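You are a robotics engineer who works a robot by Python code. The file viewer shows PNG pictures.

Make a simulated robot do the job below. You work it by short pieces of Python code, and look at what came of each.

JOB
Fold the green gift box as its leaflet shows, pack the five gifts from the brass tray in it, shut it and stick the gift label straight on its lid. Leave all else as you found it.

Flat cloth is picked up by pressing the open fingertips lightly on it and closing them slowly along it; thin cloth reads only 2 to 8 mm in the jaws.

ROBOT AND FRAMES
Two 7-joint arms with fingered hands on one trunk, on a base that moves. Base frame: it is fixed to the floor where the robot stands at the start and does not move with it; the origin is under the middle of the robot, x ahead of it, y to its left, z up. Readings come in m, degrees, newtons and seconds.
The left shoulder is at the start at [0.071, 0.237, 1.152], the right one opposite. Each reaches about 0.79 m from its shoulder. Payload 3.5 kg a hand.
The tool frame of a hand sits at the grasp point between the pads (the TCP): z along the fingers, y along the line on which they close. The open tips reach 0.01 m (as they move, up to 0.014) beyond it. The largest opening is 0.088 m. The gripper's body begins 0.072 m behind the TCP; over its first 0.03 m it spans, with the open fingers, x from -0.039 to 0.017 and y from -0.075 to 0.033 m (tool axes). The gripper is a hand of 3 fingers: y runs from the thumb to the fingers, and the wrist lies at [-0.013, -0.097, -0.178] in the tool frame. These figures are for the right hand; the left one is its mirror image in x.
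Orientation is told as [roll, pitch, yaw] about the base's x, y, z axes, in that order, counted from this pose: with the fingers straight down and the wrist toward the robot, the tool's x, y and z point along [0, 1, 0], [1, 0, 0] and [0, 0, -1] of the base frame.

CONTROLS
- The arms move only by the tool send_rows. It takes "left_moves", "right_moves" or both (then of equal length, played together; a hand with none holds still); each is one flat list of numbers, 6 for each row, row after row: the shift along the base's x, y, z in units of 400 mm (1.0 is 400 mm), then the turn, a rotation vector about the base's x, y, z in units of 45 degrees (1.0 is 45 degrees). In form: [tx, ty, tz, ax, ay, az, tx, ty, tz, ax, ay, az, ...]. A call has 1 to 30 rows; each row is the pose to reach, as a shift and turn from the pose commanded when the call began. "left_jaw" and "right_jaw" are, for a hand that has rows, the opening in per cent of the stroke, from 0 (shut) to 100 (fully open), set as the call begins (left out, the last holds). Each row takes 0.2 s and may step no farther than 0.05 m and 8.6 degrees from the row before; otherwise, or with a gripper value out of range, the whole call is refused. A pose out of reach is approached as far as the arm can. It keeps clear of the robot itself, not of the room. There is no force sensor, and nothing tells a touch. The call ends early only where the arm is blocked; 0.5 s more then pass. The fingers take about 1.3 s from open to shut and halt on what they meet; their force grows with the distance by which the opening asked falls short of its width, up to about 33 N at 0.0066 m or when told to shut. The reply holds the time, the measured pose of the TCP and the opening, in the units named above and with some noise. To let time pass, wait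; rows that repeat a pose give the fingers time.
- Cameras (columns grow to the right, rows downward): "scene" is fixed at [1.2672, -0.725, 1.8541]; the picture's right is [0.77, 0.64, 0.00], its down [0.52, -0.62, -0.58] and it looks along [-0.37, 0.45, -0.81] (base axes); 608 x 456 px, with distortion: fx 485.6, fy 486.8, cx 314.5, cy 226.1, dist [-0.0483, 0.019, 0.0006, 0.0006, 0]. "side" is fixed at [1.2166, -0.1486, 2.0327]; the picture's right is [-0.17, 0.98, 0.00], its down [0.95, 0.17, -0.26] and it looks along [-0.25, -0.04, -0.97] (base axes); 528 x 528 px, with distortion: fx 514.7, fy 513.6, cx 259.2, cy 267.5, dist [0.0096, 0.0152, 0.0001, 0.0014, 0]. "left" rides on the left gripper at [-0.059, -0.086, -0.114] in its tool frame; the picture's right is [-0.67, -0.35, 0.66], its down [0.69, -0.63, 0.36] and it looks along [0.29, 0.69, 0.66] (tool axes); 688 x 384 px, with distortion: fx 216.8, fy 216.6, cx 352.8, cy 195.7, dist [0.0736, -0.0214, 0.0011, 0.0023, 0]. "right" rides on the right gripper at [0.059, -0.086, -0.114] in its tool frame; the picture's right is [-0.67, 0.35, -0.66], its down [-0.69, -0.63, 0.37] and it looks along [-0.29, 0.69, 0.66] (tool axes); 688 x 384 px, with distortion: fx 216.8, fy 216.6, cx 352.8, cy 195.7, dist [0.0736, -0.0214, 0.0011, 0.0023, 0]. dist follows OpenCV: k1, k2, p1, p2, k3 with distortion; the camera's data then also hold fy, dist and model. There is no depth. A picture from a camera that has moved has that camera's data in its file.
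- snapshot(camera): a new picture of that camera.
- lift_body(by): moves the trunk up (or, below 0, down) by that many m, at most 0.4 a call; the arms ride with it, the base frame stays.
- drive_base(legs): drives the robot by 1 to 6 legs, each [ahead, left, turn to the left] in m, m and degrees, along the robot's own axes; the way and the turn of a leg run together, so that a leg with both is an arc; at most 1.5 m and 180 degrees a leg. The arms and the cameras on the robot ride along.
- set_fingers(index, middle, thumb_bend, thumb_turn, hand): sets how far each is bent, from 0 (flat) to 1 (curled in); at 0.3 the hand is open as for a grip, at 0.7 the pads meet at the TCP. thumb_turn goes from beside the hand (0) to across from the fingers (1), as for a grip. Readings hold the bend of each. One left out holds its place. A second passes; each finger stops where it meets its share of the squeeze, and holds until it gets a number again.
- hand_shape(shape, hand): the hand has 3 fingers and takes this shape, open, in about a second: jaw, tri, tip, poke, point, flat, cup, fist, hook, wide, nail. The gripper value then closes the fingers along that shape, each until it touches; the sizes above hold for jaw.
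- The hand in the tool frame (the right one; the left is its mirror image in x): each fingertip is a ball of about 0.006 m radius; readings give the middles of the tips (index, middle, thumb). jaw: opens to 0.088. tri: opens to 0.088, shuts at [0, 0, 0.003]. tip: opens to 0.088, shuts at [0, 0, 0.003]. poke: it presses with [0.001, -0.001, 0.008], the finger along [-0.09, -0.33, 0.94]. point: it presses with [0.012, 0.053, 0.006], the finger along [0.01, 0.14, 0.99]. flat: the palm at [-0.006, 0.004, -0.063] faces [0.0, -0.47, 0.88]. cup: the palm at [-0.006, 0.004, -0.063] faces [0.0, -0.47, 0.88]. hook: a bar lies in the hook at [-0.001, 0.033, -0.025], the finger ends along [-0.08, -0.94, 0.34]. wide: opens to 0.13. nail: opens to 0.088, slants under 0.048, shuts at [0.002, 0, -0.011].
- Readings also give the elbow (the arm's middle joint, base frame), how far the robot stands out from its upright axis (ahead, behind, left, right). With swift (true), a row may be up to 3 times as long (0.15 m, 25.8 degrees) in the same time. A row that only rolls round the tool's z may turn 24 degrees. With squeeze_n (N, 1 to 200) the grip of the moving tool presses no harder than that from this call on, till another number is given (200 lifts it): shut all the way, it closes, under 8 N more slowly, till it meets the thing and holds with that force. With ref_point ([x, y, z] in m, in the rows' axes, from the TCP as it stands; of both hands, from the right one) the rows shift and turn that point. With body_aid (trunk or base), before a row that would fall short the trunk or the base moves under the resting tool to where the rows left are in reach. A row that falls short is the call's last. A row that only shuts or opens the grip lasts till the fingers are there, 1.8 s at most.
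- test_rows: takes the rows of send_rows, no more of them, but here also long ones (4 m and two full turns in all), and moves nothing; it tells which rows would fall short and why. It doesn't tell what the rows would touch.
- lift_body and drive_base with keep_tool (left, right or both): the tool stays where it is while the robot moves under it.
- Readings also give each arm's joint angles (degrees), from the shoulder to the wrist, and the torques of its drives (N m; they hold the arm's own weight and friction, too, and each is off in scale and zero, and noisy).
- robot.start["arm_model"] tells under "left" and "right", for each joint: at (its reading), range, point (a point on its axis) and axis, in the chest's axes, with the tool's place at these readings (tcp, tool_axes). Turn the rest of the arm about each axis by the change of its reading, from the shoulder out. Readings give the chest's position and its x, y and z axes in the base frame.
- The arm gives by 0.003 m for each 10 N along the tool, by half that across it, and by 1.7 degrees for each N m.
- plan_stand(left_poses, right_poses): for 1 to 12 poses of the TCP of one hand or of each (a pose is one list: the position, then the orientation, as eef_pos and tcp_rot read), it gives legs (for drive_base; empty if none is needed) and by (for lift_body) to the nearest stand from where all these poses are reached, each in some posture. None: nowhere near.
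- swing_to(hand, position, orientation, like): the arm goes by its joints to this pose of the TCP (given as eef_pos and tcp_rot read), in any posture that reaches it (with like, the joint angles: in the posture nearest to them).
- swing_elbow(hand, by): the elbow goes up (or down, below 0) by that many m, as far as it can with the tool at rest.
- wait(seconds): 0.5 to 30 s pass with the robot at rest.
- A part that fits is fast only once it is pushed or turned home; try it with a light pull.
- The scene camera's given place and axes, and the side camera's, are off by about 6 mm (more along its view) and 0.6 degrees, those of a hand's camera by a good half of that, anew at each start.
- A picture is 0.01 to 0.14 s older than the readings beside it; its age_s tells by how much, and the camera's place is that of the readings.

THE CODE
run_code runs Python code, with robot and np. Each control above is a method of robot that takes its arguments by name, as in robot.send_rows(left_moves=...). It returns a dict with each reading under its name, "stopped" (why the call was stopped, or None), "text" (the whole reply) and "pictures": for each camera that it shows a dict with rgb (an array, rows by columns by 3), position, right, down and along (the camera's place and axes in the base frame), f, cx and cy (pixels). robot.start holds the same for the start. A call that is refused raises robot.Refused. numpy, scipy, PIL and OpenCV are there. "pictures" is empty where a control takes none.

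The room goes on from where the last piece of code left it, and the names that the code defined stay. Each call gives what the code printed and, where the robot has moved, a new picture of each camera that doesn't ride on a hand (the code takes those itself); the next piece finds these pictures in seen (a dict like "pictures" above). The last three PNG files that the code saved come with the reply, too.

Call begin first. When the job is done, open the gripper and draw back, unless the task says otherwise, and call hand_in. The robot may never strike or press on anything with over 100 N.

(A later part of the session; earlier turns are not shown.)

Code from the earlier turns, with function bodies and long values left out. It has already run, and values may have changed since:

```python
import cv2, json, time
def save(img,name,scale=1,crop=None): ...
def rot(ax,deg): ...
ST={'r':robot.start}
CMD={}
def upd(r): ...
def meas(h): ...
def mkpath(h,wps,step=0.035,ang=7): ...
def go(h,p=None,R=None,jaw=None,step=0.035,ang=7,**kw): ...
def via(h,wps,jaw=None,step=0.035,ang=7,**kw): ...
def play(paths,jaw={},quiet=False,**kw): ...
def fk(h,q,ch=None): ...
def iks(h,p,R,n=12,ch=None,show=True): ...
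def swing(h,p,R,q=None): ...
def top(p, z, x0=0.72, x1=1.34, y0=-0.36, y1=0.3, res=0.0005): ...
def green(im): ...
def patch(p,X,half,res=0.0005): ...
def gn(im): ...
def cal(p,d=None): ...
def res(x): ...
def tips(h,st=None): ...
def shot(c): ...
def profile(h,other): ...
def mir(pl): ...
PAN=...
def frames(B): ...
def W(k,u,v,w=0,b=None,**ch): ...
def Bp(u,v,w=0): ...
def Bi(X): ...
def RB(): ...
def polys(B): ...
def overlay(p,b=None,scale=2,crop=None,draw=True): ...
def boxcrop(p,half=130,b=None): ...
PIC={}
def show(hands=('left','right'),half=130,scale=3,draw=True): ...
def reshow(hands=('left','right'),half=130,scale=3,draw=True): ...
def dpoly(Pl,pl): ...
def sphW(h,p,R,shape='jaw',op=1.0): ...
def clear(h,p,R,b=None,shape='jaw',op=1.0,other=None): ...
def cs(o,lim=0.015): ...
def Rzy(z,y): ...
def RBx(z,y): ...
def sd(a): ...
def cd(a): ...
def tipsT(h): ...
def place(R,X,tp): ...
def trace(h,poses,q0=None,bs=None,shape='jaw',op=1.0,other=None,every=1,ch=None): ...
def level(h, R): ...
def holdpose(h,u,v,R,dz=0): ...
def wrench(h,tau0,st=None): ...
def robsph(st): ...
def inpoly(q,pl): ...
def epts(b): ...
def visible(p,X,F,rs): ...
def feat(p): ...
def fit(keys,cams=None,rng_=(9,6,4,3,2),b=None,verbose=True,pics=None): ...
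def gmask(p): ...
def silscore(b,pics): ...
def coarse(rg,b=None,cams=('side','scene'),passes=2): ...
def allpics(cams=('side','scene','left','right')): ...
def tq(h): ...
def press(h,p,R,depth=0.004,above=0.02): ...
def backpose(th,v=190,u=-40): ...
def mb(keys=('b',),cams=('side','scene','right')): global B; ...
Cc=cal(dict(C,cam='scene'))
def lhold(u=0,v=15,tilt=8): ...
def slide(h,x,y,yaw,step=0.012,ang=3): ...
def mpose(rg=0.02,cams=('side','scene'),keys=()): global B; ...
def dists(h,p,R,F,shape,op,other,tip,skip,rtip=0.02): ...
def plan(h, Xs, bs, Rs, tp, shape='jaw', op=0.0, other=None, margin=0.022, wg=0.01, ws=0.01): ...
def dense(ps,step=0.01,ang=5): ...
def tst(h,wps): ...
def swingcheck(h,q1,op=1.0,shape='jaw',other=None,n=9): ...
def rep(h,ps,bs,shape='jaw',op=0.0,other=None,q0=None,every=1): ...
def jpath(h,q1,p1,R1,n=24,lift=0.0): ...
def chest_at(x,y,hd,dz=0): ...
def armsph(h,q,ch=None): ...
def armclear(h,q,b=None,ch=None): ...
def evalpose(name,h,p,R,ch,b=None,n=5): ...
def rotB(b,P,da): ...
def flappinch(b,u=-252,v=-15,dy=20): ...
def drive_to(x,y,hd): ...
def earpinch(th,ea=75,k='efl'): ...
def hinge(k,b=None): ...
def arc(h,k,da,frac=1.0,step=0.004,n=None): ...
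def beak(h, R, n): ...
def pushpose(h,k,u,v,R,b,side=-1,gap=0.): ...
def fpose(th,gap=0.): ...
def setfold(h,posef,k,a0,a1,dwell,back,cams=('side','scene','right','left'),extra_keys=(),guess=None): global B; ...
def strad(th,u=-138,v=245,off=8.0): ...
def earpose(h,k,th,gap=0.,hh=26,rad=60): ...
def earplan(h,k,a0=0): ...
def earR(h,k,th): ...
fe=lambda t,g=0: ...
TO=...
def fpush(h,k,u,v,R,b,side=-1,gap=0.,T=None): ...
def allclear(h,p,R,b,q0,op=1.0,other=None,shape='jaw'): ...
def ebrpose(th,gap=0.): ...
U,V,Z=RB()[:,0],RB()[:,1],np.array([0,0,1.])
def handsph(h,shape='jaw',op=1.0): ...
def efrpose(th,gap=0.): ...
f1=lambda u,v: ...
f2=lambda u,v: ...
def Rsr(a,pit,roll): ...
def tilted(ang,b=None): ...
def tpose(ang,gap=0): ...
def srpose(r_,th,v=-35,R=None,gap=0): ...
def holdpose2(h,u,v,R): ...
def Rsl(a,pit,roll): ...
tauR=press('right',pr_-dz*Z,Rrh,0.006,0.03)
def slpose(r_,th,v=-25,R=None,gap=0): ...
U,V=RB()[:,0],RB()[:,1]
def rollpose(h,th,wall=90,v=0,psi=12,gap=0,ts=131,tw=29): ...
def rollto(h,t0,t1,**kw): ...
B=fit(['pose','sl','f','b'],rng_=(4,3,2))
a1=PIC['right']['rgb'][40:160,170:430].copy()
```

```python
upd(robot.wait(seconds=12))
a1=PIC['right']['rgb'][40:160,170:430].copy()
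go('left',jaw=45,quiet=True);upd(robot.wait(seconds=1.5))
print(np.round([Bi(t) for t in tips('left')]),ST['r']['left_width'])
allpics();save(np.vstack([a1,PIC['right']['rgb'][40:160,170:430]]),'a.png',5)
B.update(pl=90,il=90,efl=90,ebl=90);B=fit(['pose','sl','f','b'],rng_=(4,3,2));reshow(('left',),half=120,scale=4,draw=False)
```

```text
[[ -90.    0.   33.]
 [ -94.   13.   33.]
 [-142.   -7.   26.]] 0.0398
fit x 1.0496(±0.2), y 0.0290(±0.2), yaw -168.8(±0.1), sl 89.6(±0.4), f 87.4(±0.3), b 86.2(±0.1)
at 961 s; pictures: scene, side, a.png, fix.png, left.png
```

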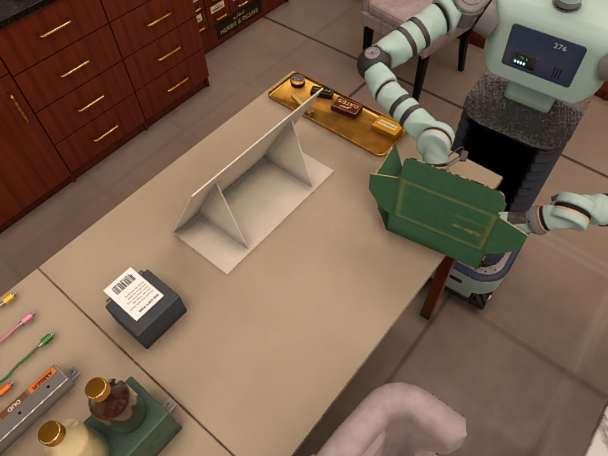

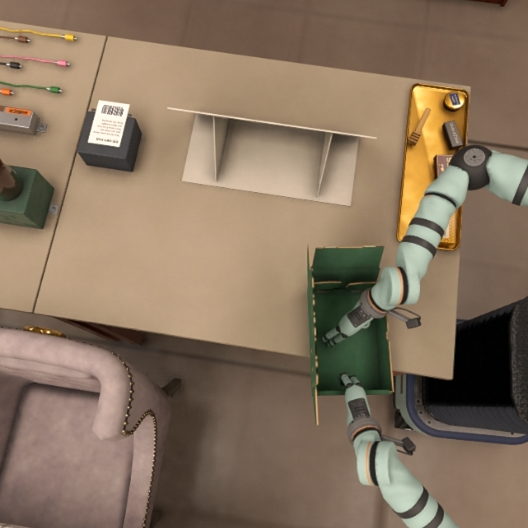

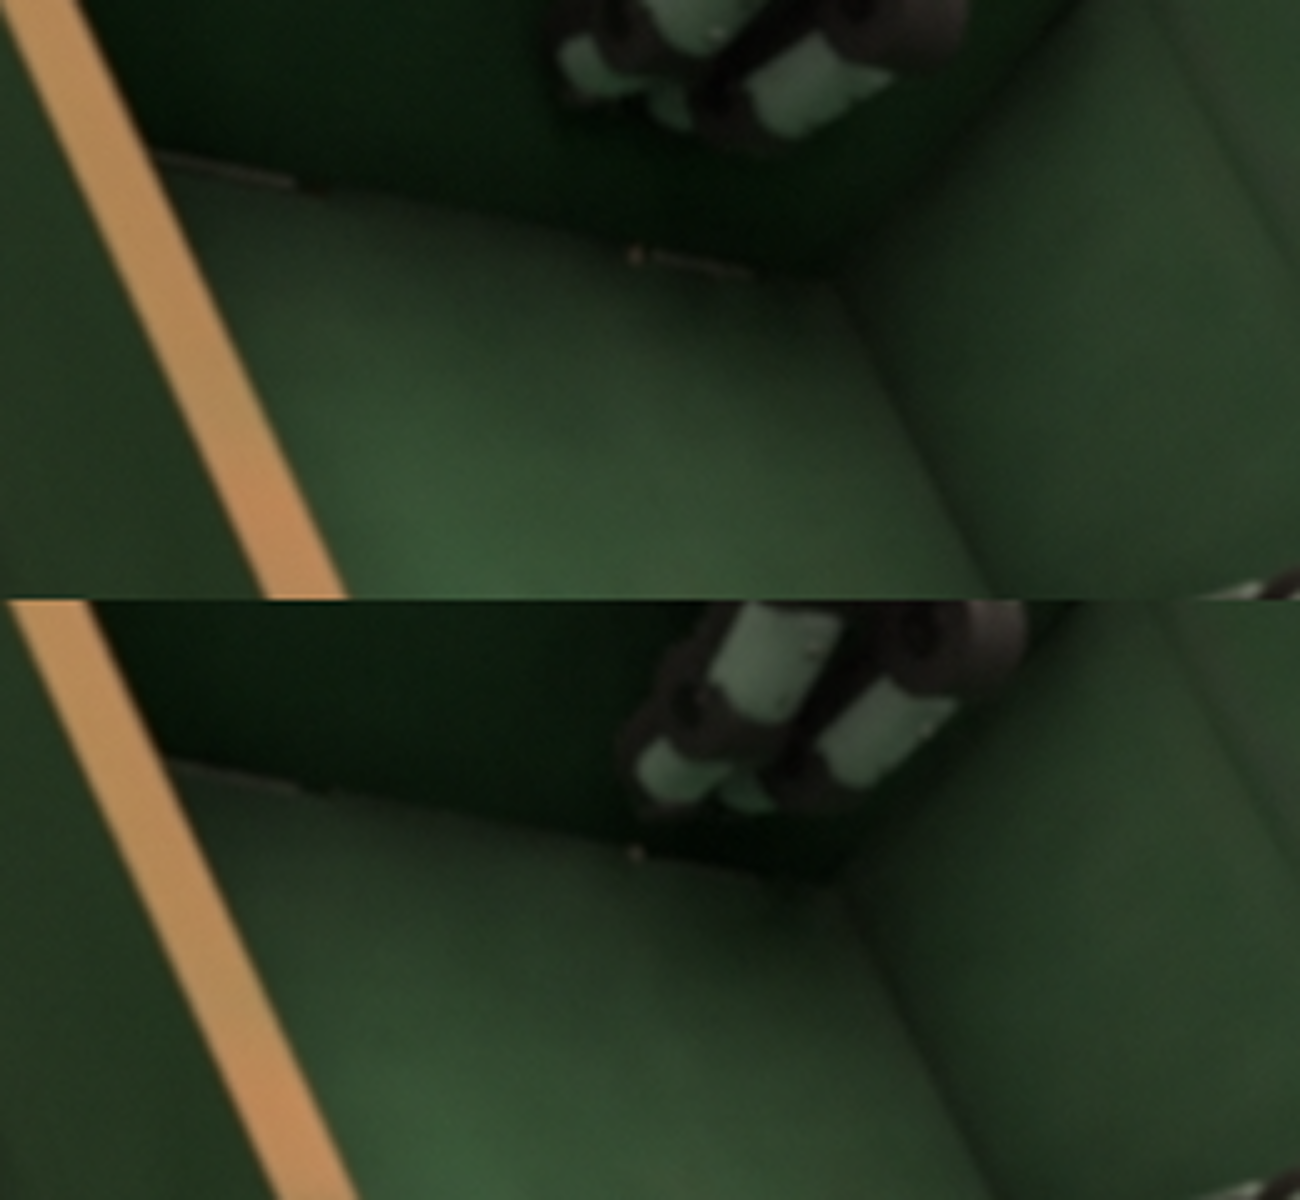

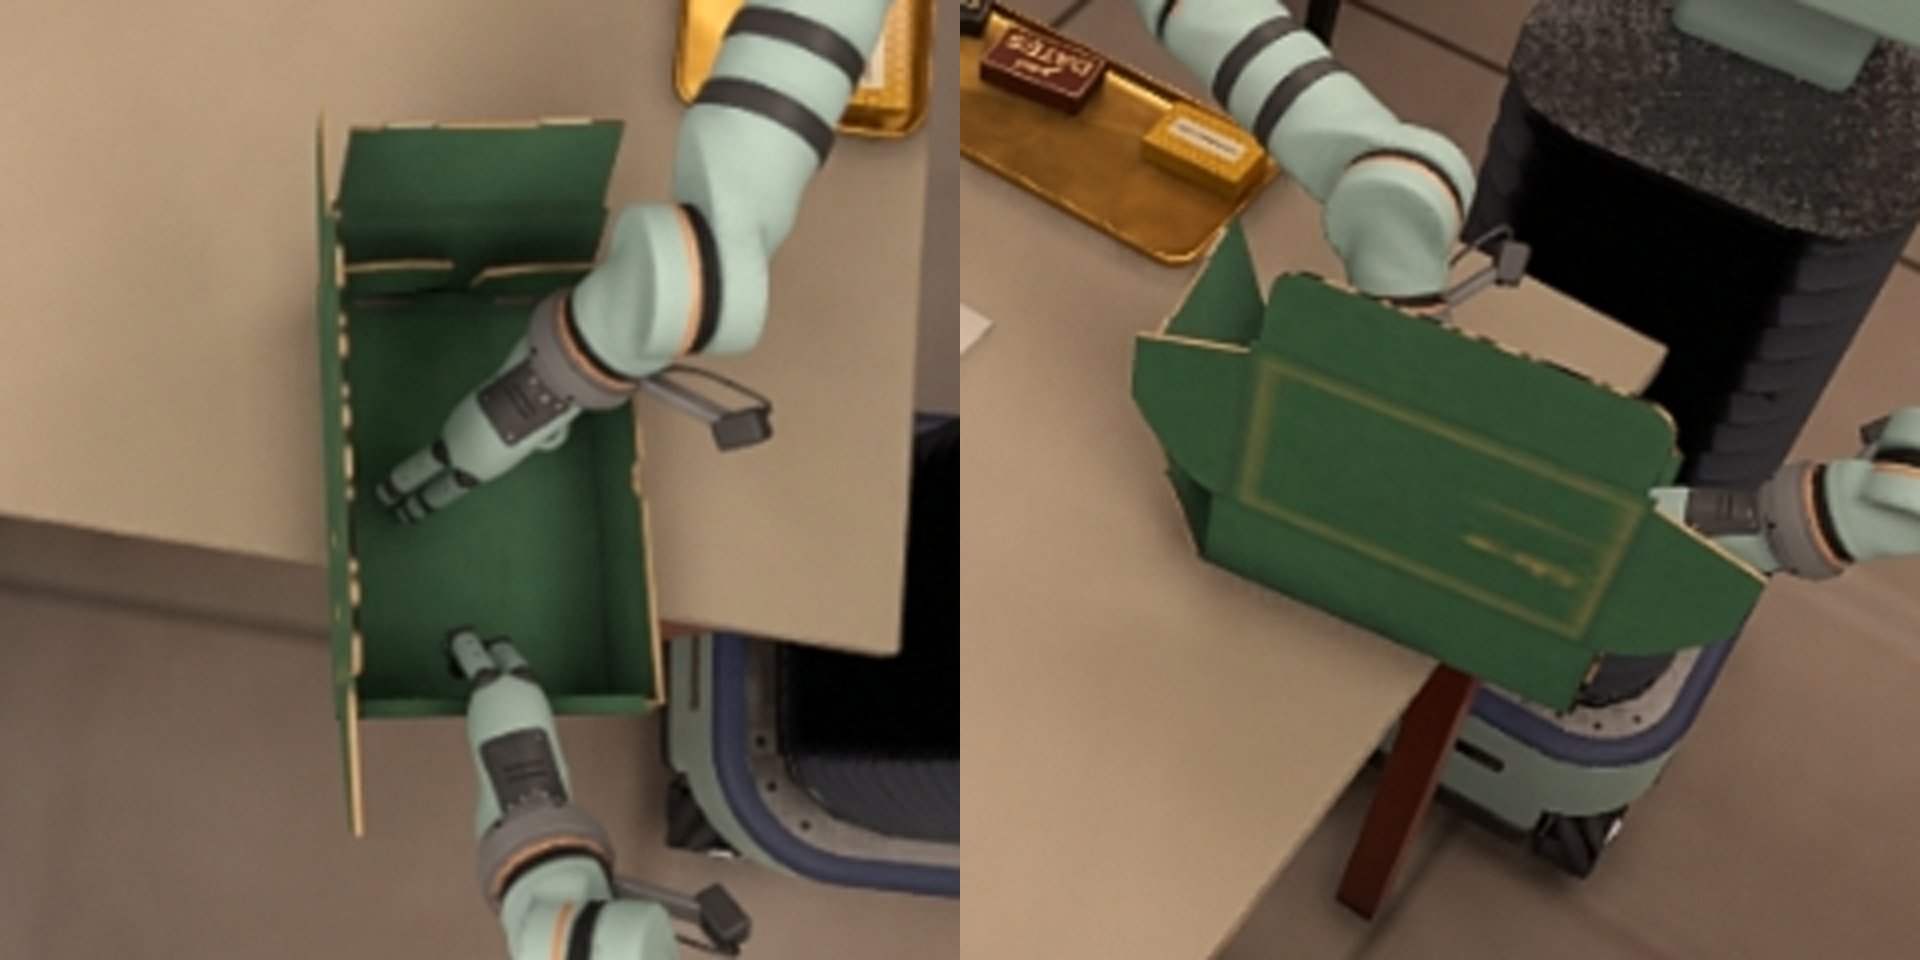

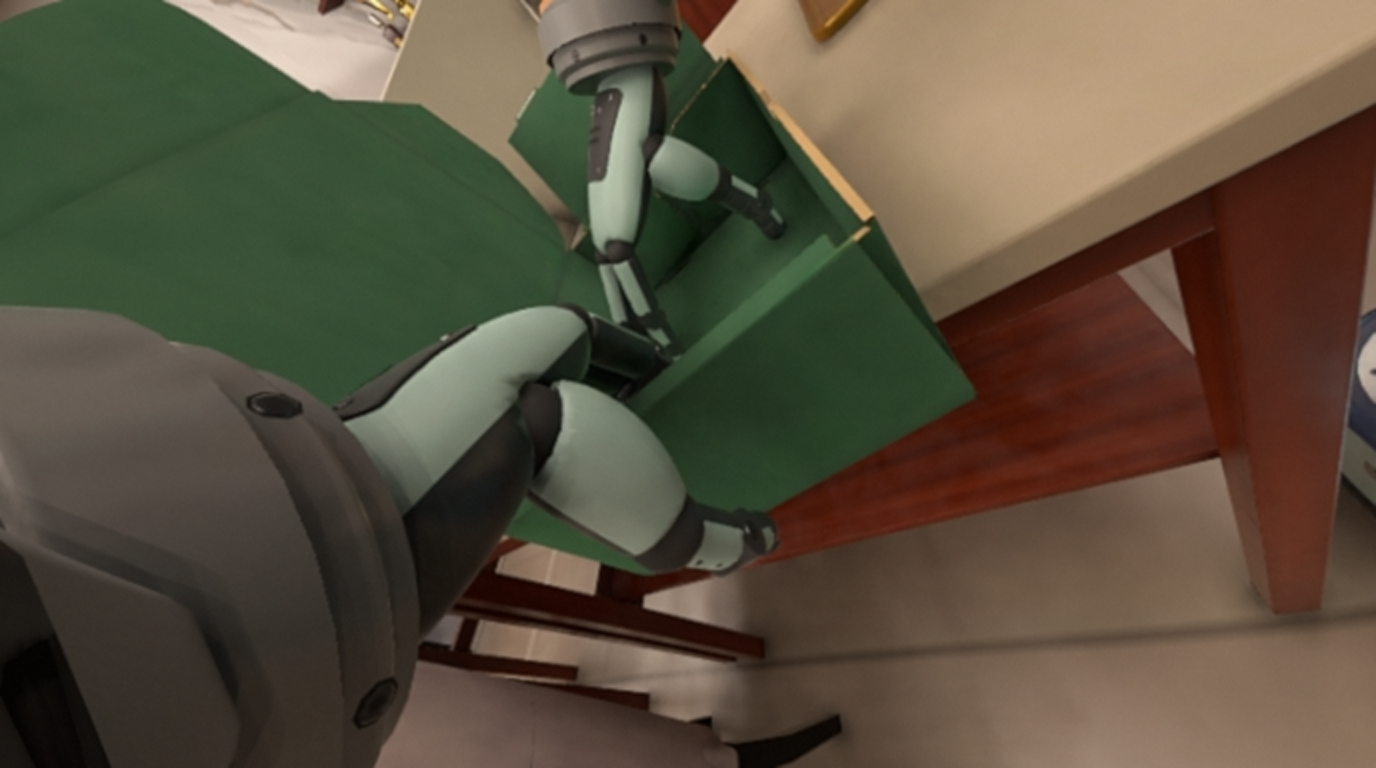

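```python
Bsave=dict(B)
for x,y,yaw in [(1.0,0.03,-172),(0.99,0.04,-178),(0.97,0.05,-180),(0.97,0.02,-180)]:
    B.update(x=x,y=y,yaw=yaw);print('box',x,y,yaw)
    pl_,Rl=holdpose2('left',-28,-2,RBx((0.05,0,-1),(0.55,0.83,0)));O=sphW('left',pl_,Rl)
    q,e,o=allclear('left',pl_,Rl,B,[60,40,-50,95,75,-70,40]);print('  hold',np.round(q).astype(int),cs(o,0.02))
    q=np.array([33,51,-13,90,135,-72,-43.])
    for wall,th,g in [(67,0,25),(90,0,0),(90,60,0),(90,90,0),(90,135,0),(90,180,0)]:
        p,R,op=rollpose('right',th,wall,gap=g);b=dict(B,sr=wall,pr=th/2,ir=th/2)
        q,e,o=allclear('right',p,R,b,q,op=op/100,other=O);print('  ',wall,th,np.round(q).astype(int),round(e,3),{k:v for k,v in cs(o,0.045).items() if k.lstrip('A') not in PAN})
B.update(Bsave)
```

```text
box 1.0 0.03 -172
  hold [ 64  25 -56  91  60 -80  65] {'base': -1, 'table': 3}
   67 0 [  47   48   -9   55  153 -110  -48] 0.0 {'lf1': 19, 'lf2': -36, 'lf3': -37, 'lf4': 20, 'lfs': 21, 'Alf1': 22, 'Alf2': -26, 'Alf3': -5, 'Alf4': 33, 'Alfs': 21}
   90 0 [ 48  49 -14  75 138 -99 -33] 0.0 {'lf3': -15, 'lf4': -48, 'lfs': 38, 'Alf2': 41, 'Alf3': -15, 'Alf4': -48, 'Alfs': 41}
   90 60 [ 43  40 -10  77 134 -92 -38] 0.0 {'lf2': 38, 'lf3': 2, 'lf4': -18, 'lfs': 38, 'Atray': 31, 'Alf2': 37, 'Alf3': 3, 'Alf4': -18, 'Alfs': 39}
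   90 90 [ 40  33  -6  73 134 -93 -46] 0.0 {'table': 21, 'tray': 40, 'lf2': 38, 'lf3': 13, 'lf4': 32, 'lfs': 41, 'Atable': 43, 'Atray': 4, 'Alf2': 38, 'Alf3': 13, 'Alf4': 33, 'Alfs': 41}
   90 135 [ 45  38 -16  79 122 -92 -33] 0.0 {'table': 28, 'lf3': 43, 'lf4': 20, 'Atray': 30, 'Alf3': 41, 'Alf4': 20}
   90 180 [ 48  41 -21  79 118 -94 -28] 0.0 {'table': 25, 'lf4': 27, 'Alf4': 25}
box 0.99 0.04 -178
  hold [ 64  25 -56  91  62 -77  58] {'base': -1, 'table': 3}
   67 0 [ 33  53  -5  73 150 -97 -47] 0.0 {'lf1': 28, 'lf2': -3, 'lf3': 0, 'lf4': 36, 'Alf1': 35, 'Alf2': 5, 'Alf3': 22}
   90 0 [ 40  55 -12  88 135 -88 -31] 0.0 {'lf3': 3, 'lf4': -5, 'Alf3': 5, 'Alf4': -5}
   90 60 [ 36  45 -10  89 130 -81 -36] 0.0 {'lf2': 42, 'lf3': 14, 'lf4': 5, 'Atray': 32, 'Alf2': 42, 'Alf3': 14, 'Alf4': 5}
   90 90 [ 32  37  -7  85 130 -81 -45] 0.0 {'table': 21, 'tray': 34, 'lf2': 42, 'lf3': 23, 'lf4': 44, 'Atable': 43, 'Atray': 9, 'Alf2': 42, 'Alf3': 23, 'Alf4': 44}
   90 135 [ 39  44 -18  90 118 -81 -29] 0.0 {'table': 28, 'lf3': 44, 'lf4': 25, 'Atray': 33, 'Alf3': 44, 'Alf4': 26}
   90 180 [ 43  48 -23  90 115 -85 -23] 0.0 {'table': 25, 'lf4': 27, 'Alf4': 28}
box 0.97 0.05 -180
  hold [ 65  23 -57  91  62 -78  58] {'base': -1, 'table': 3}
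   67 0 [ 27  56  -1  77 151 -95 -47] 0.0 {'lf1': 43, 'lf2': 20, 'lf3': 26, 'Alf2': 35}
   90 0 [ 34  58  -9  92 136 -86 -31] 0.0 {'lf3': 19, 'lf4': 17, 'Alf3': 24, 'Alf4': 18}
   90 60 [ 31  47  -7  93 130 -80 -35] 0.0 {'lf2': 42, 'lf3': 23, 'lf4': 23, 'Atray': 42, 'Alf2': 42, 'Alf3': 23, 'Alf4': 23}
   90 90 [ 28  39  -5  89 131 -80 -44] 0.0 {'table': 21, 'tray': 34, 'lf2': 41, 'lf3': 29, 'Atray': 10, 'Alf2': 42, 'Alf3': 30}
   90 135 [ 35  48 -16  94 118 -80 -29] 0.0 {'table': 28, 'lf3': 40, 'lf4': 28, 'Atray': 40, 'Alf3': 40, 'Alf4': 29}
   90 180 [ 39  51 -22  95 115 -83 -22] 0.0 {'table': 25, 'lf3': 45, 'lf4': 26, 'Alf4': 26}
box 0.97 0.02 -180
  hold [ 67  21 -56  82  63 -74  52] {'base': -1, 'table': 3}
   67 0 [ 35  53  -4  68 150 -99 -47] 0.0 {'lf1': 24, 'lf2': -9, 'lf3': -3, 'lf4': 41, 'Alf1': 34, 'Alf2': 13, 'Alf3': 36}
   90 0 [ 40  55 -11  84 135 -90 -32] 0.0 {'lf2': 41, 'lf3': -9, 'lf4': -13, 'Alf2': 43, 'Alf3': -2, 'Alf4': -11}
   90 60 [ 37  45  -8  85 130 -83 -37] 0.0 {'lf2': 22, 'lf3': -5, 'lf4': -5, 'Atray': 34, 'Alf2': 23, 'Alf3': -5, 'Alf4': -4}
   90 90 [ 33  37  -4  81 131 -83 -45] 0.0 {'table': 21, 'tray': 34, 'lf2': 20, 'lf3': 4, 'lf4': 37, 'Atable': 44, 'Atray': 11, 'Alf2': 21, 'Alf3': 5, 'Alf4': 37}
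   90 135 [ 39  44 -15  86 119 -84 -31] 0.0 {'table': 28, 'lf3': 22, 'lf4': 6, 'Atray': 33, 'Alf3': 22, 'Alf4': 7}
   90 180 [ 43  47 -21  86 115 -87 -25] 0.0 {'table': 25, 'lf3': 30, 'lf4': 5, 'Alf3': 30, 'Alf4': 6}
at 961 s; pictures: none, as the robot has not moved
```

```python
for x,y,yaw,psi in [(1.02,0.06,-182,12),(1.02,0.06,-182,22),(1.0,0.07,-182,20),(1.0,0.06,-190,12),(1.02,0.08,-176,20)]:
    B.update(x=x,y=y,yaw=yaw);print('box',x,y,yaw,psi)
    pl_,Rl=holdpose2('left',-28,-2,RBx((0.05,0,-1),(0.55,0.83,0)));O=sphW('left',pl_,Rl)
    q,e,o=allclear('left',pl_,Rl,B,[60,40,-50,95,75,-70,40]);print('  hold',np.round(q).astype(int),cs(o,0.02))
    q=np.array([33,51,-13,90,135,-72,-43.])
    for wall,th,g in [(67,0,25),(90,0,0),(90,60,0),(90,90,0),(90,180,0)]:
        p,R,op=rollpose('right',th,wall,gap=g,psi=psi);b=dict(B,sr=wall,pr=th/2,ir=th/2)
        q,e,o=allclear('right',p,R,b,q,op=op/100,other=O);print('  ',wall,th,np.round(q).astype(int),round(e,3),{k:v for k,v in cs(o,0.045).items() if k.lstrip('A') not in PAN})
B.update(Bsave)
```

```text
box 1.02 0.06 -182 12
  hold [ 61  31 -55  98  65 -76  54] {'base': -1, 'table': 3}
   67 0 [ 22  55  -3  91 143 -81 -45] 0.0 {'tray': 29, 'lf2': 44, 'lf3': 43}
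   90 0 [ 34  59 -14 102 127 -74 -25] 0.0 {'lf4': 38, 'Alf4': 38}
   90 60 [ 32  48 -14 102 121 -67 -31] 0.0 {'Atray': 42}
   90 90 [ 27  39 -12  97 122 -66 -42] 0.0 {'table': 21, 'tray': 34, 'Atray': 9}
   90 180 [ 42  52 -30 101 107 -73 -14] 0.0 {'table': 25}
box 1.02 0.06 -182 22
  hold [ 61  31 -55  98  65 -76  54] {'base': -1, 'table': 3}
   67 0 [ 17  56  -1  99 132 -67 -42] 0.0 {'tray': 24}
   90 0 [ 32  64 -16 109 116 -61 -17] 0.0 {}
   90 60 [ 29  52 -18 109 107 -52 -22] 0.0 {}
   90 90 [ 24  43 -16 105 110 -49 -37] 0.0 {'table': 21, 'tray': 36, 'Atray': 18}
   90 180 [ 42  56 -35 106  97 -64  -2] 0.0 {'table': 25}
box 1.0 0.07 -182 20
  hold [ 62  29 -57  99  64 -78  57] {'base': -1, 'table': 3}
   67 0 [ 15  57   2  97 138 -72 -44] 0.0 {'tray': 16}
   90 0 [ 28  65 -12 109 121 -65 -21] 0.0 {}
   90 60 [ 26  53 -14 109 113 -56 -27] 0.0 {}
   90 90 [ 21  43 -12 105 115 -55 -39] 0.0 {'table': 21, 'tray': 34, 'Atray': 18}
   90 180 [ 38  58 -31 107 101 -66  -7] 0.0 {'table': 25}
box 1.0 0.06 -190 12
  hold [ 63  29 -56  93  70 -72  42] {'base': -1, 'table': 3}
   67 0 [  9  58   4 103 137 -70 -44] 0.0 {'tray': 7}
   90 0 [ 25  66 -11 112 121 -62 -21] 0.0 {}
   90 60 [ 25  54 -14 111 113 -55 -26] 0.0 {}
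   90 90 [ 20  44 -12 106 115 -54 -40] 0.0 {'table': 21, 'tray': 34, 'Atray': 20}
   90 180 [ 38  58 -31 109 100 -65  -6] 0.0 {'table': 25}
box 1.02 0.08 -176 20
  hold [ 59  32 -56 105  61 -83  67] {'base': -1, 'table': 3}
   67 0 [ 23  55  -3  91 140 -79 -44] 0.0 {'tray': 34, 'lf2': 43, 'lf3': 42}
   90 0 [ 34  60 -15 104 125 -71 -24] 0.0 {'lf4': 45}
   90 60 [ 30  49 -15 105 118 -63 -29] 0.0 {}
   90 90 [ 25  40 -13 101 119 -62 -41] 0.0 {'table': 21, 'tray': 34, 'Atray': 13}
   90 180 [ 41  53 -31 104 105 -70 -11] 0.0 {'table': 25}
at 961 s; pictures: none, as the robot has not moved
```

```python
go('left',jaw=0,quiet=True,squeeze_n=30);upd(robot.wait(seconds=0.7));print(ST['r']['left_width'])
p,R=CMD['right'];via('right',[(p+0.03*Z,R),(p+0.14*Z,R),(p+0.2*Z+0.03*U-0.03*V,R)],step=0.02)
allpics(('side','scene'));B=fit(['pose'])
def dragto(h,x,y,yaw,step=0.005,dz=0.0):
    p,R=CMD[h];c0=np.array([B['x'],B['y'],0]);c1=np.array([x,y,0]);da=yaw-B['yaw']
    n=int(max(np.linalg.norm(c1-c0+rot('z',da)@(p-c0)-(p-c0))/step,abs(da)/1.5,np.linalg.norm(c1-c0)/step))+1
    return [(c0+(c1-c0)*s+rot('z',da*s)@(p-c0)+[0,0,dz*min(1,4*s,4*(1-s))],rot('z',da*s)@R) for s in np.arange(1,n+1)/n]
P_=dragto('left',1.01,0.055,-183);tst('left',P_[::3][:30])
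r=play({'left':P_})
B.update(x=1.01,y=0.055,yaw=-183);mpose(0.02);reshow((),half=130)
```

```text
0.0061
right [0.9928 0.0542 1.0564] [2.3, -0.9, -49.7] w 0.0804 err [-2.4 -0.8  4.8] 0.5 q [ 91  58 -62 109  98 -78  62]
fit x 1.0500(±0.2), y 0.0257(±0.2), yaw -168.3(±0.1)
every row is in reach
left [1.1293 0.0503 0.8873] [0.0, -8.6, -171.5] w 0.0053 err [-0.4 -0.6  1. ] 0.4 q [ 57  38 -39  84 114 -81 -24]
coarse {'x': 1.015, 'y': 0.026, 'yaw': -174.0}
fit x 1.0137(±0.2), y 0.0224(±0.2), yaw -165.3(±0.1)
at 975 s; pictures: scene, side, fix.png
```

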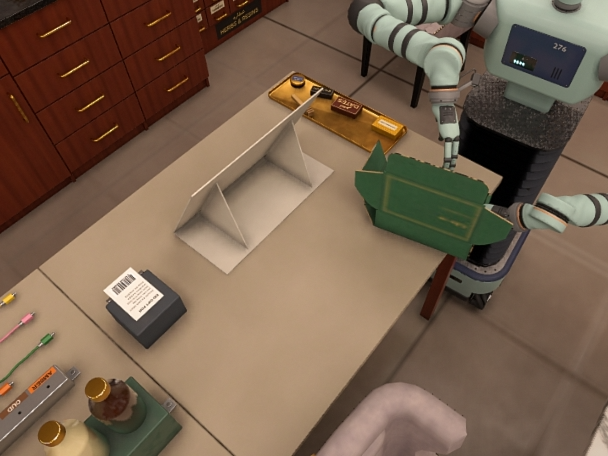

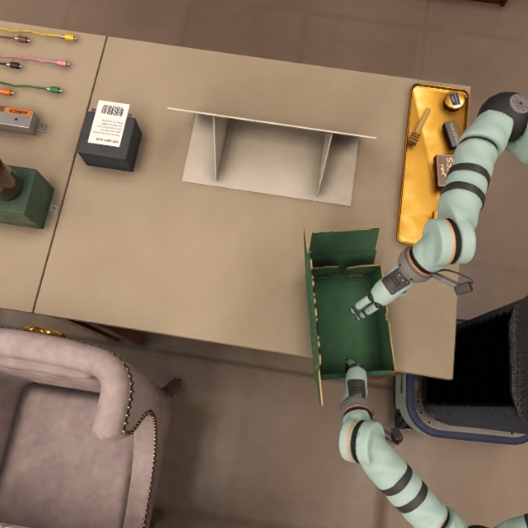

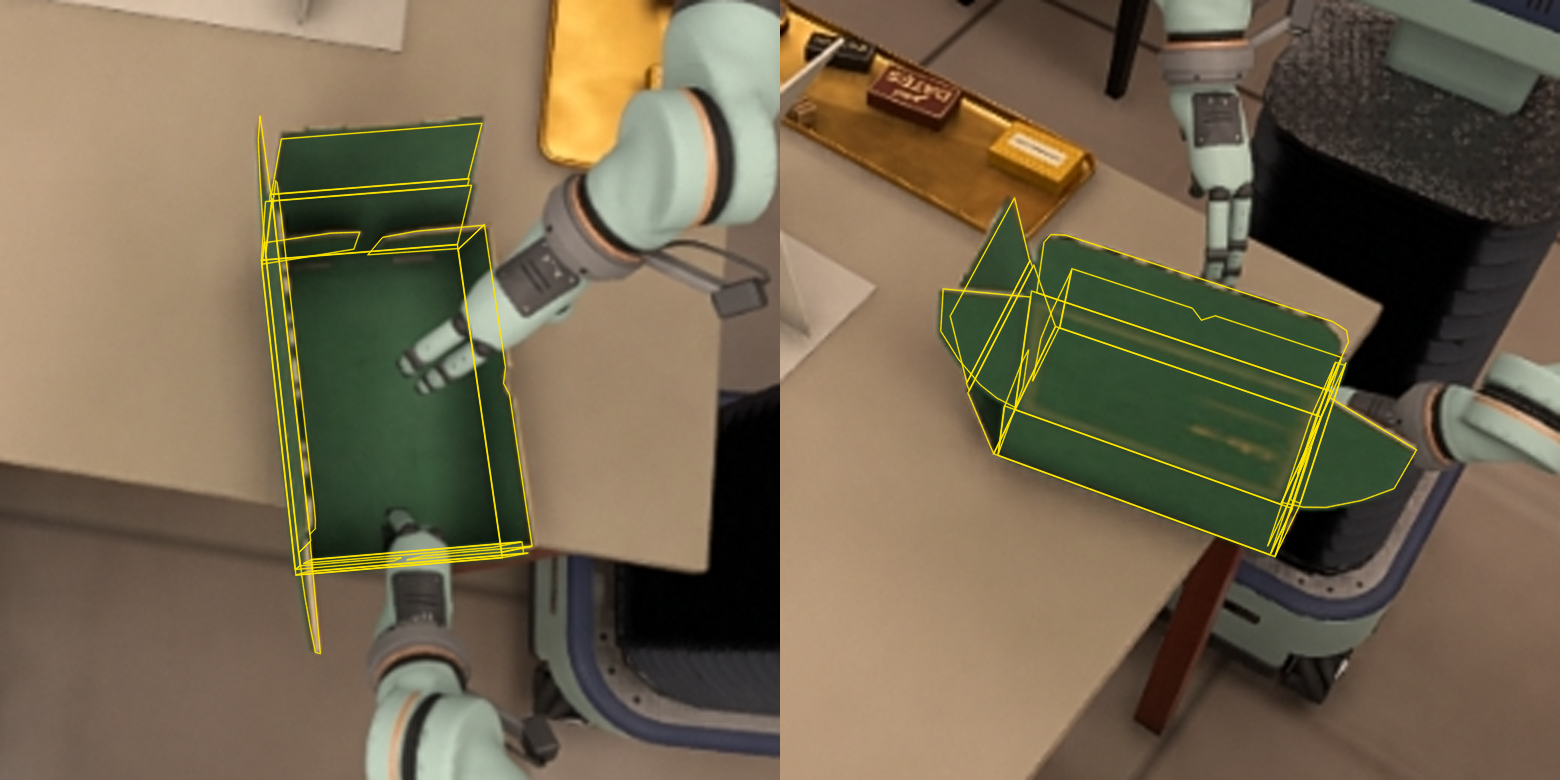

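```python
U,V=RB()[:,0],RB()[:,1]
Rp=RBx((0,-0.05,-1),(-0.3,0.95,0));tpT=TO['right'][2]
def thumbpose(b,gap=0): 
    Rb=rot('z',b['yaw']-B['yaw'])@Rp;return W('base',78,-78+6.5+gap,16,b=b)-Rb@tpT-[0,0,0.004],Rb
pa=thumbpose(B,10);Pv=meas('left')[0]
wr=[(pa[0]+0.13*Z,Rp),pa];O=sphW('left',*meas('left'),op=0.1)
q=rep('right',mkpath('right',wr,0.03),None,op=1,other=O,every=2)
bs=[rotB(B,Pv,-a) for a in np.arange(0,18.1,1.5)];P_=[thumbpose(b) for b in bs]
rep('right',P_,bs,op=1,other=O,q0=q,every=4);print({k:round(bs[-1][k],3) for k in('x','y','yaw')});tst('right',wr+P_)
```

```text
0 z [-0.03 -0.01 -1.  ] y [-0.39  0.92 -0.  ] [ 87  58 -63 108  95 -77  63]  elb [0.64 0.21 1.18] {} {}
2 z [-0.   -0.05 -1.  ] y [-0.3   0.95 -0.05] [ 82  57 -62 104  92 -79  62]  elb [0.63 0.22 1.15] {} {}
4 z [-0.   -0.05 -1.  ] y [-0.3   0.95 -0.05] [ 75  55 -62 104  83 -76  62]  elb [0.64 0.22 1.12] {} {}
6 z [-0.   -0.05 -1.  ] y [-0.3   0.95 -0.05] [ 68  51 -61 102  76 -73  60]  elb [0.64 0.23 1.08] {} {}
7 z [-0.   -0.05 -1.  ] y [-0.3   0.95 -0.05] [ 64  49 -60 100  72 -71  58]  elb [0.64 0.23 1.06] {'base': -2, 'table': 2} {'Air': 34}
0 z [-0.   -0.05 -1.  ] y [-0.3   0.95 -0.05] [ 63  50 -59 102  71 -72  60]  elb [0.64 0.24 1.06] {'base': -2, 'f': 0, 'table': 2} {'Air': 39}
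4 z [-0.01 -0.05 -1.  ] y [-0.2   0.98 -0.05] [ 59  49 -56 108  68 -80  71]  elb [0.63 0.24 1.04] {'base': -2, 'f': 0, 'table': 2} {'Air': 34}
8 z [-0.01 -0.05 -1.  ] y [-0.1   0.99 -0.05] [ 57  48 -55 113  66 -89  83]  elb [0.63 0.25 1.03] {'base': -2, 'f': 0, 'table': 2} {'Air': 26}
12 z [-0.02 -0.05 -1.  ] y [ 0.01  1.   -0.05] [ 55  46 -54 117  65 -99  94]  elb [0.64 0.25 1.02] {'base': -2, 'f': 0, 'table': 2} {'Air': 16}
{'x': np.float64(1.011), 'y': np.float64(0.06), 'yaw': np.float64(-183.309)}
every row is in reach
at 977 s; pictures: scene, side
```

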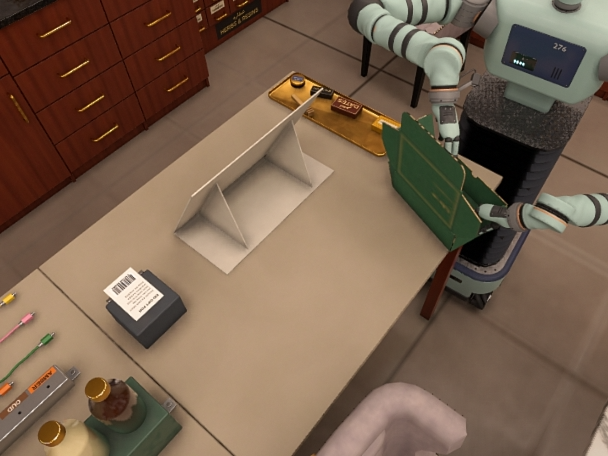

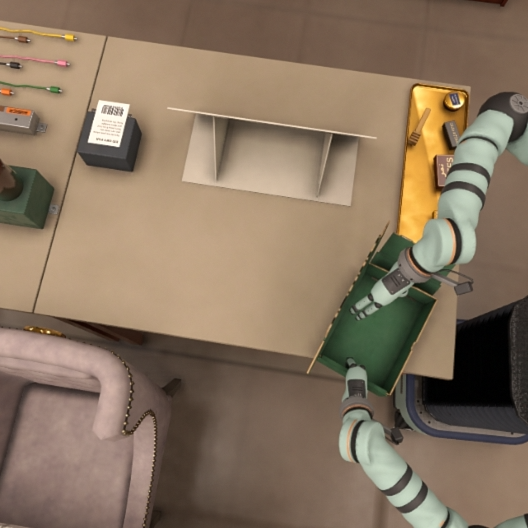

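```python
print(tipsT('left'),ST['r']['left_width'])
go('left',jaw=50,quiet=True);upd(robot.wait(seconds=0.7));print(tipsT('left'))
allpics();B=rotB(B,Pv,-40);B=coarse({'yaw':8,'x':0.015,'y':0.015});B=fit(['pose','f','b','sr']);reshow(half=130)
```

```text
[[-0.0048  0.0098  0.0031]
 [ 0.01    0.0101  0.002 ]
 [-0.0021 -0.0054  0.0016]] 0.0053
[[-0.0052  0.0284  0.003 ]
 [ 0.0086  0.0279  0.0028]
 [ 0.0002 -0.0294  0.0025]]
coarse {'yaw': -193.309, 'x': 1.006, 'y': 0.081}
fit x 1.0046(±0.4), y 0.0709(±0.3), yaw -190.5(±0.1), f 88.3(±0.5), b 89.9(±0.2), sr 67.7(±0.7)
at 982 s; pictures: scene, side, fix.png, left.png, right.png
```

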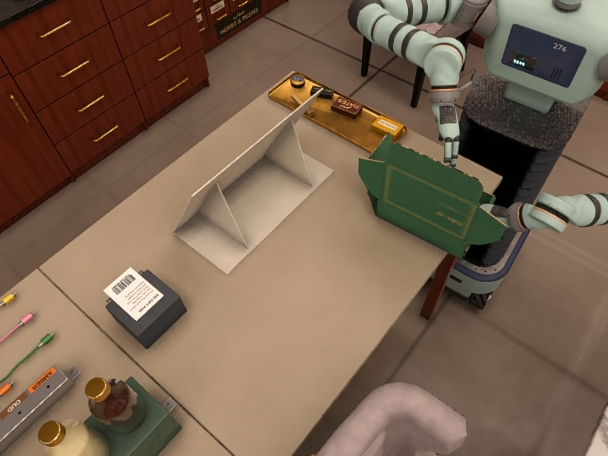

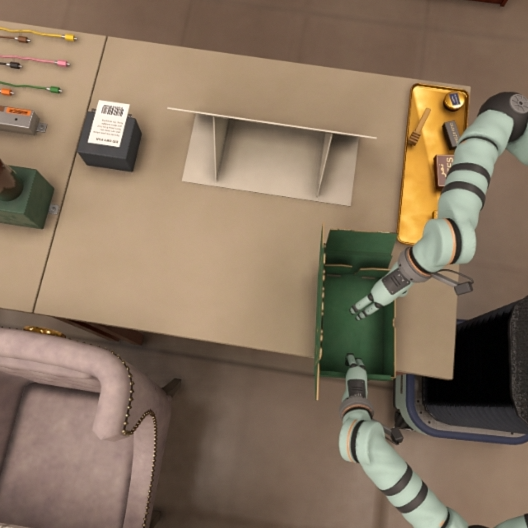

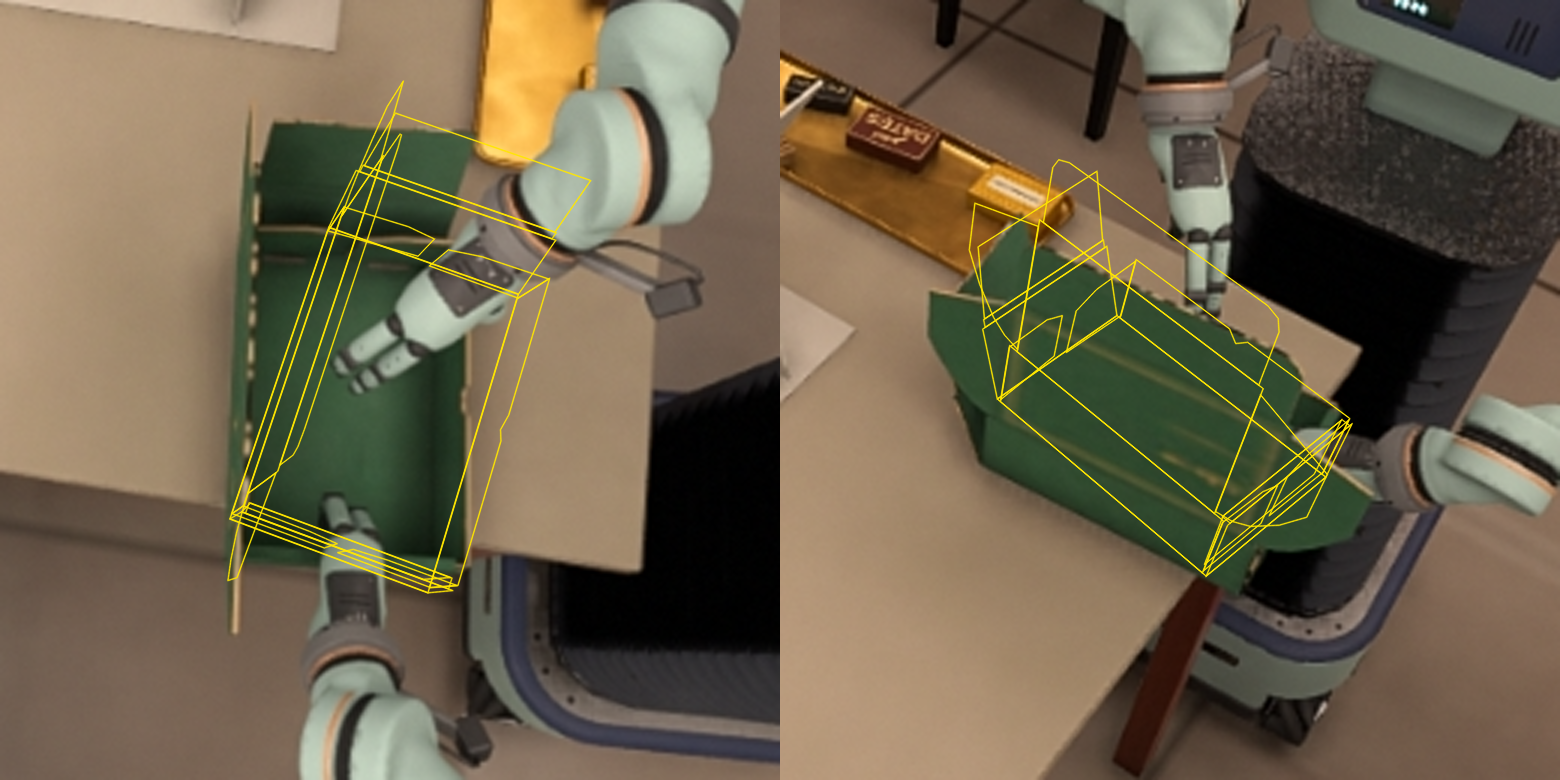

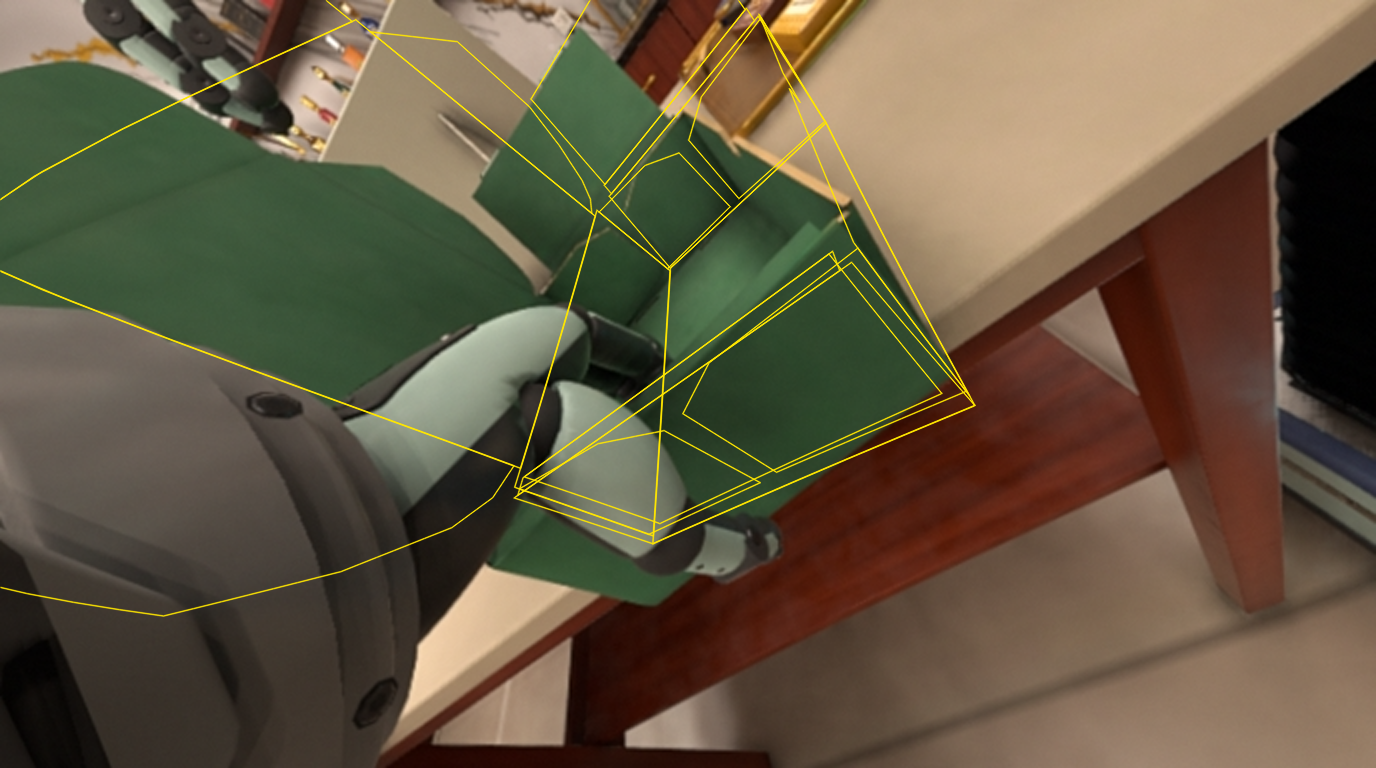

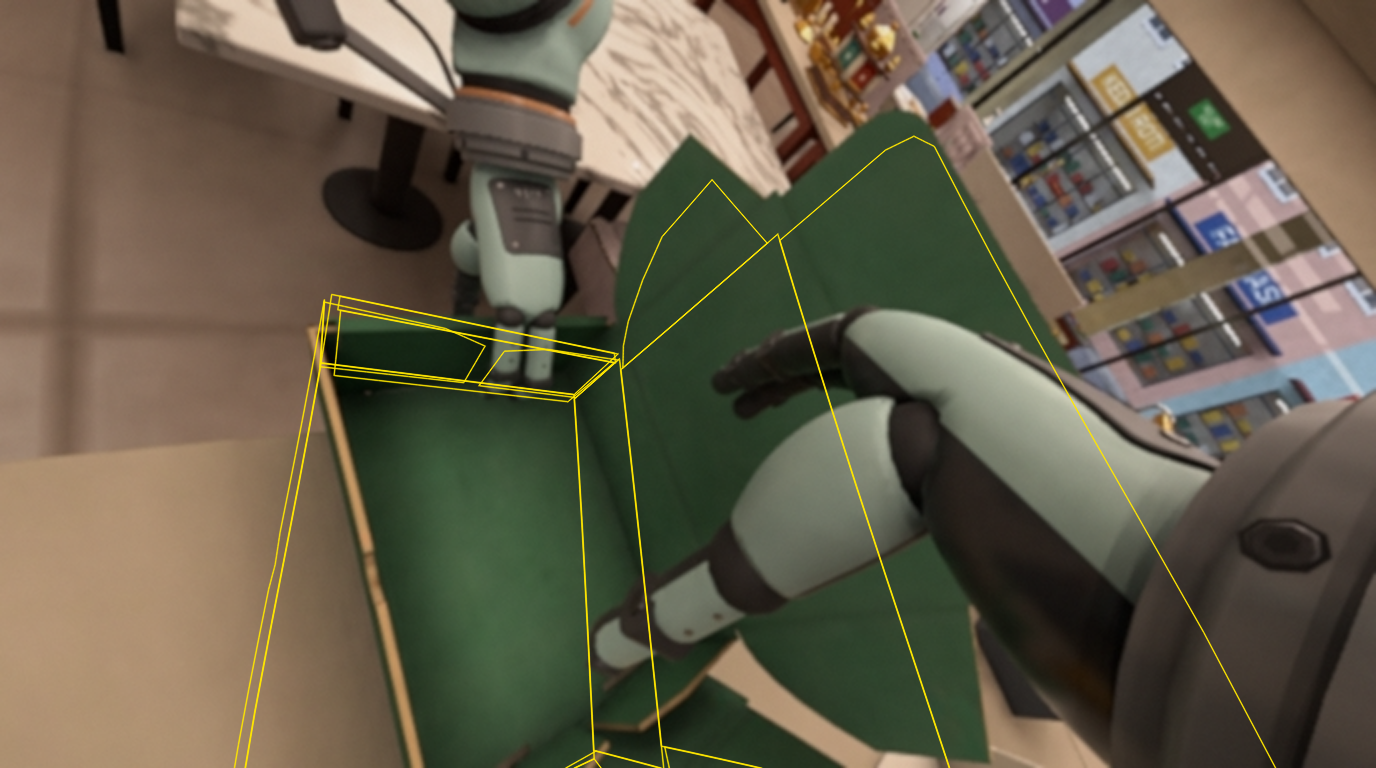

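```python
B.update(x=1.016,y=0.04,yaw=-174,f=87.4,b=86.2,sr=66.9)
allpics();B=coarse({'yaw':5,'x':0.015,'y':0.015});B=fit(['pose']);B=fit(['pose','f','b','sr','sl','efr','ebr'],rng_=(4,3,2));reshow(('right',),half=130)
print([np.round(np.abs(cv2.GaussianBlur(Cc['rgb'],(3,3),0).astype(float)-cv2.GaussianBlur(PIC['scene']['rgb'],(3,3),0))[y0:y1,x0:x1].mean(),1) for x0,y0,x1,y1 in[(270,70,410,135),(170,120,300,270)]])
save(np.vstack([Cc['rgb'][60:170,250:430],PIC['scene']['rgb'][60:170,250:430]]),'a.png',5)
```

```text
coarse {'yaw': -175.25, 'x': 1.013, 'y': 0.038}
fit x 1.0117(±0.2), y 0.0378(±0.1), yaw -173.9(±0.1)
fit x 1.0118(±0.2), y 0.0377(±0.2), yaw -173.9(±0.1), f 87.2(±0.2), b 86.3(±0.1), sr 66.0(±0.2), sl 88.9(±0.4), efr 91.3(±0.9), ebr 84.4(±0.6)
[np.float64(6.5), np.float64(6.2)]
at 985 s; pictures: fix.png, right.png, a.png
```

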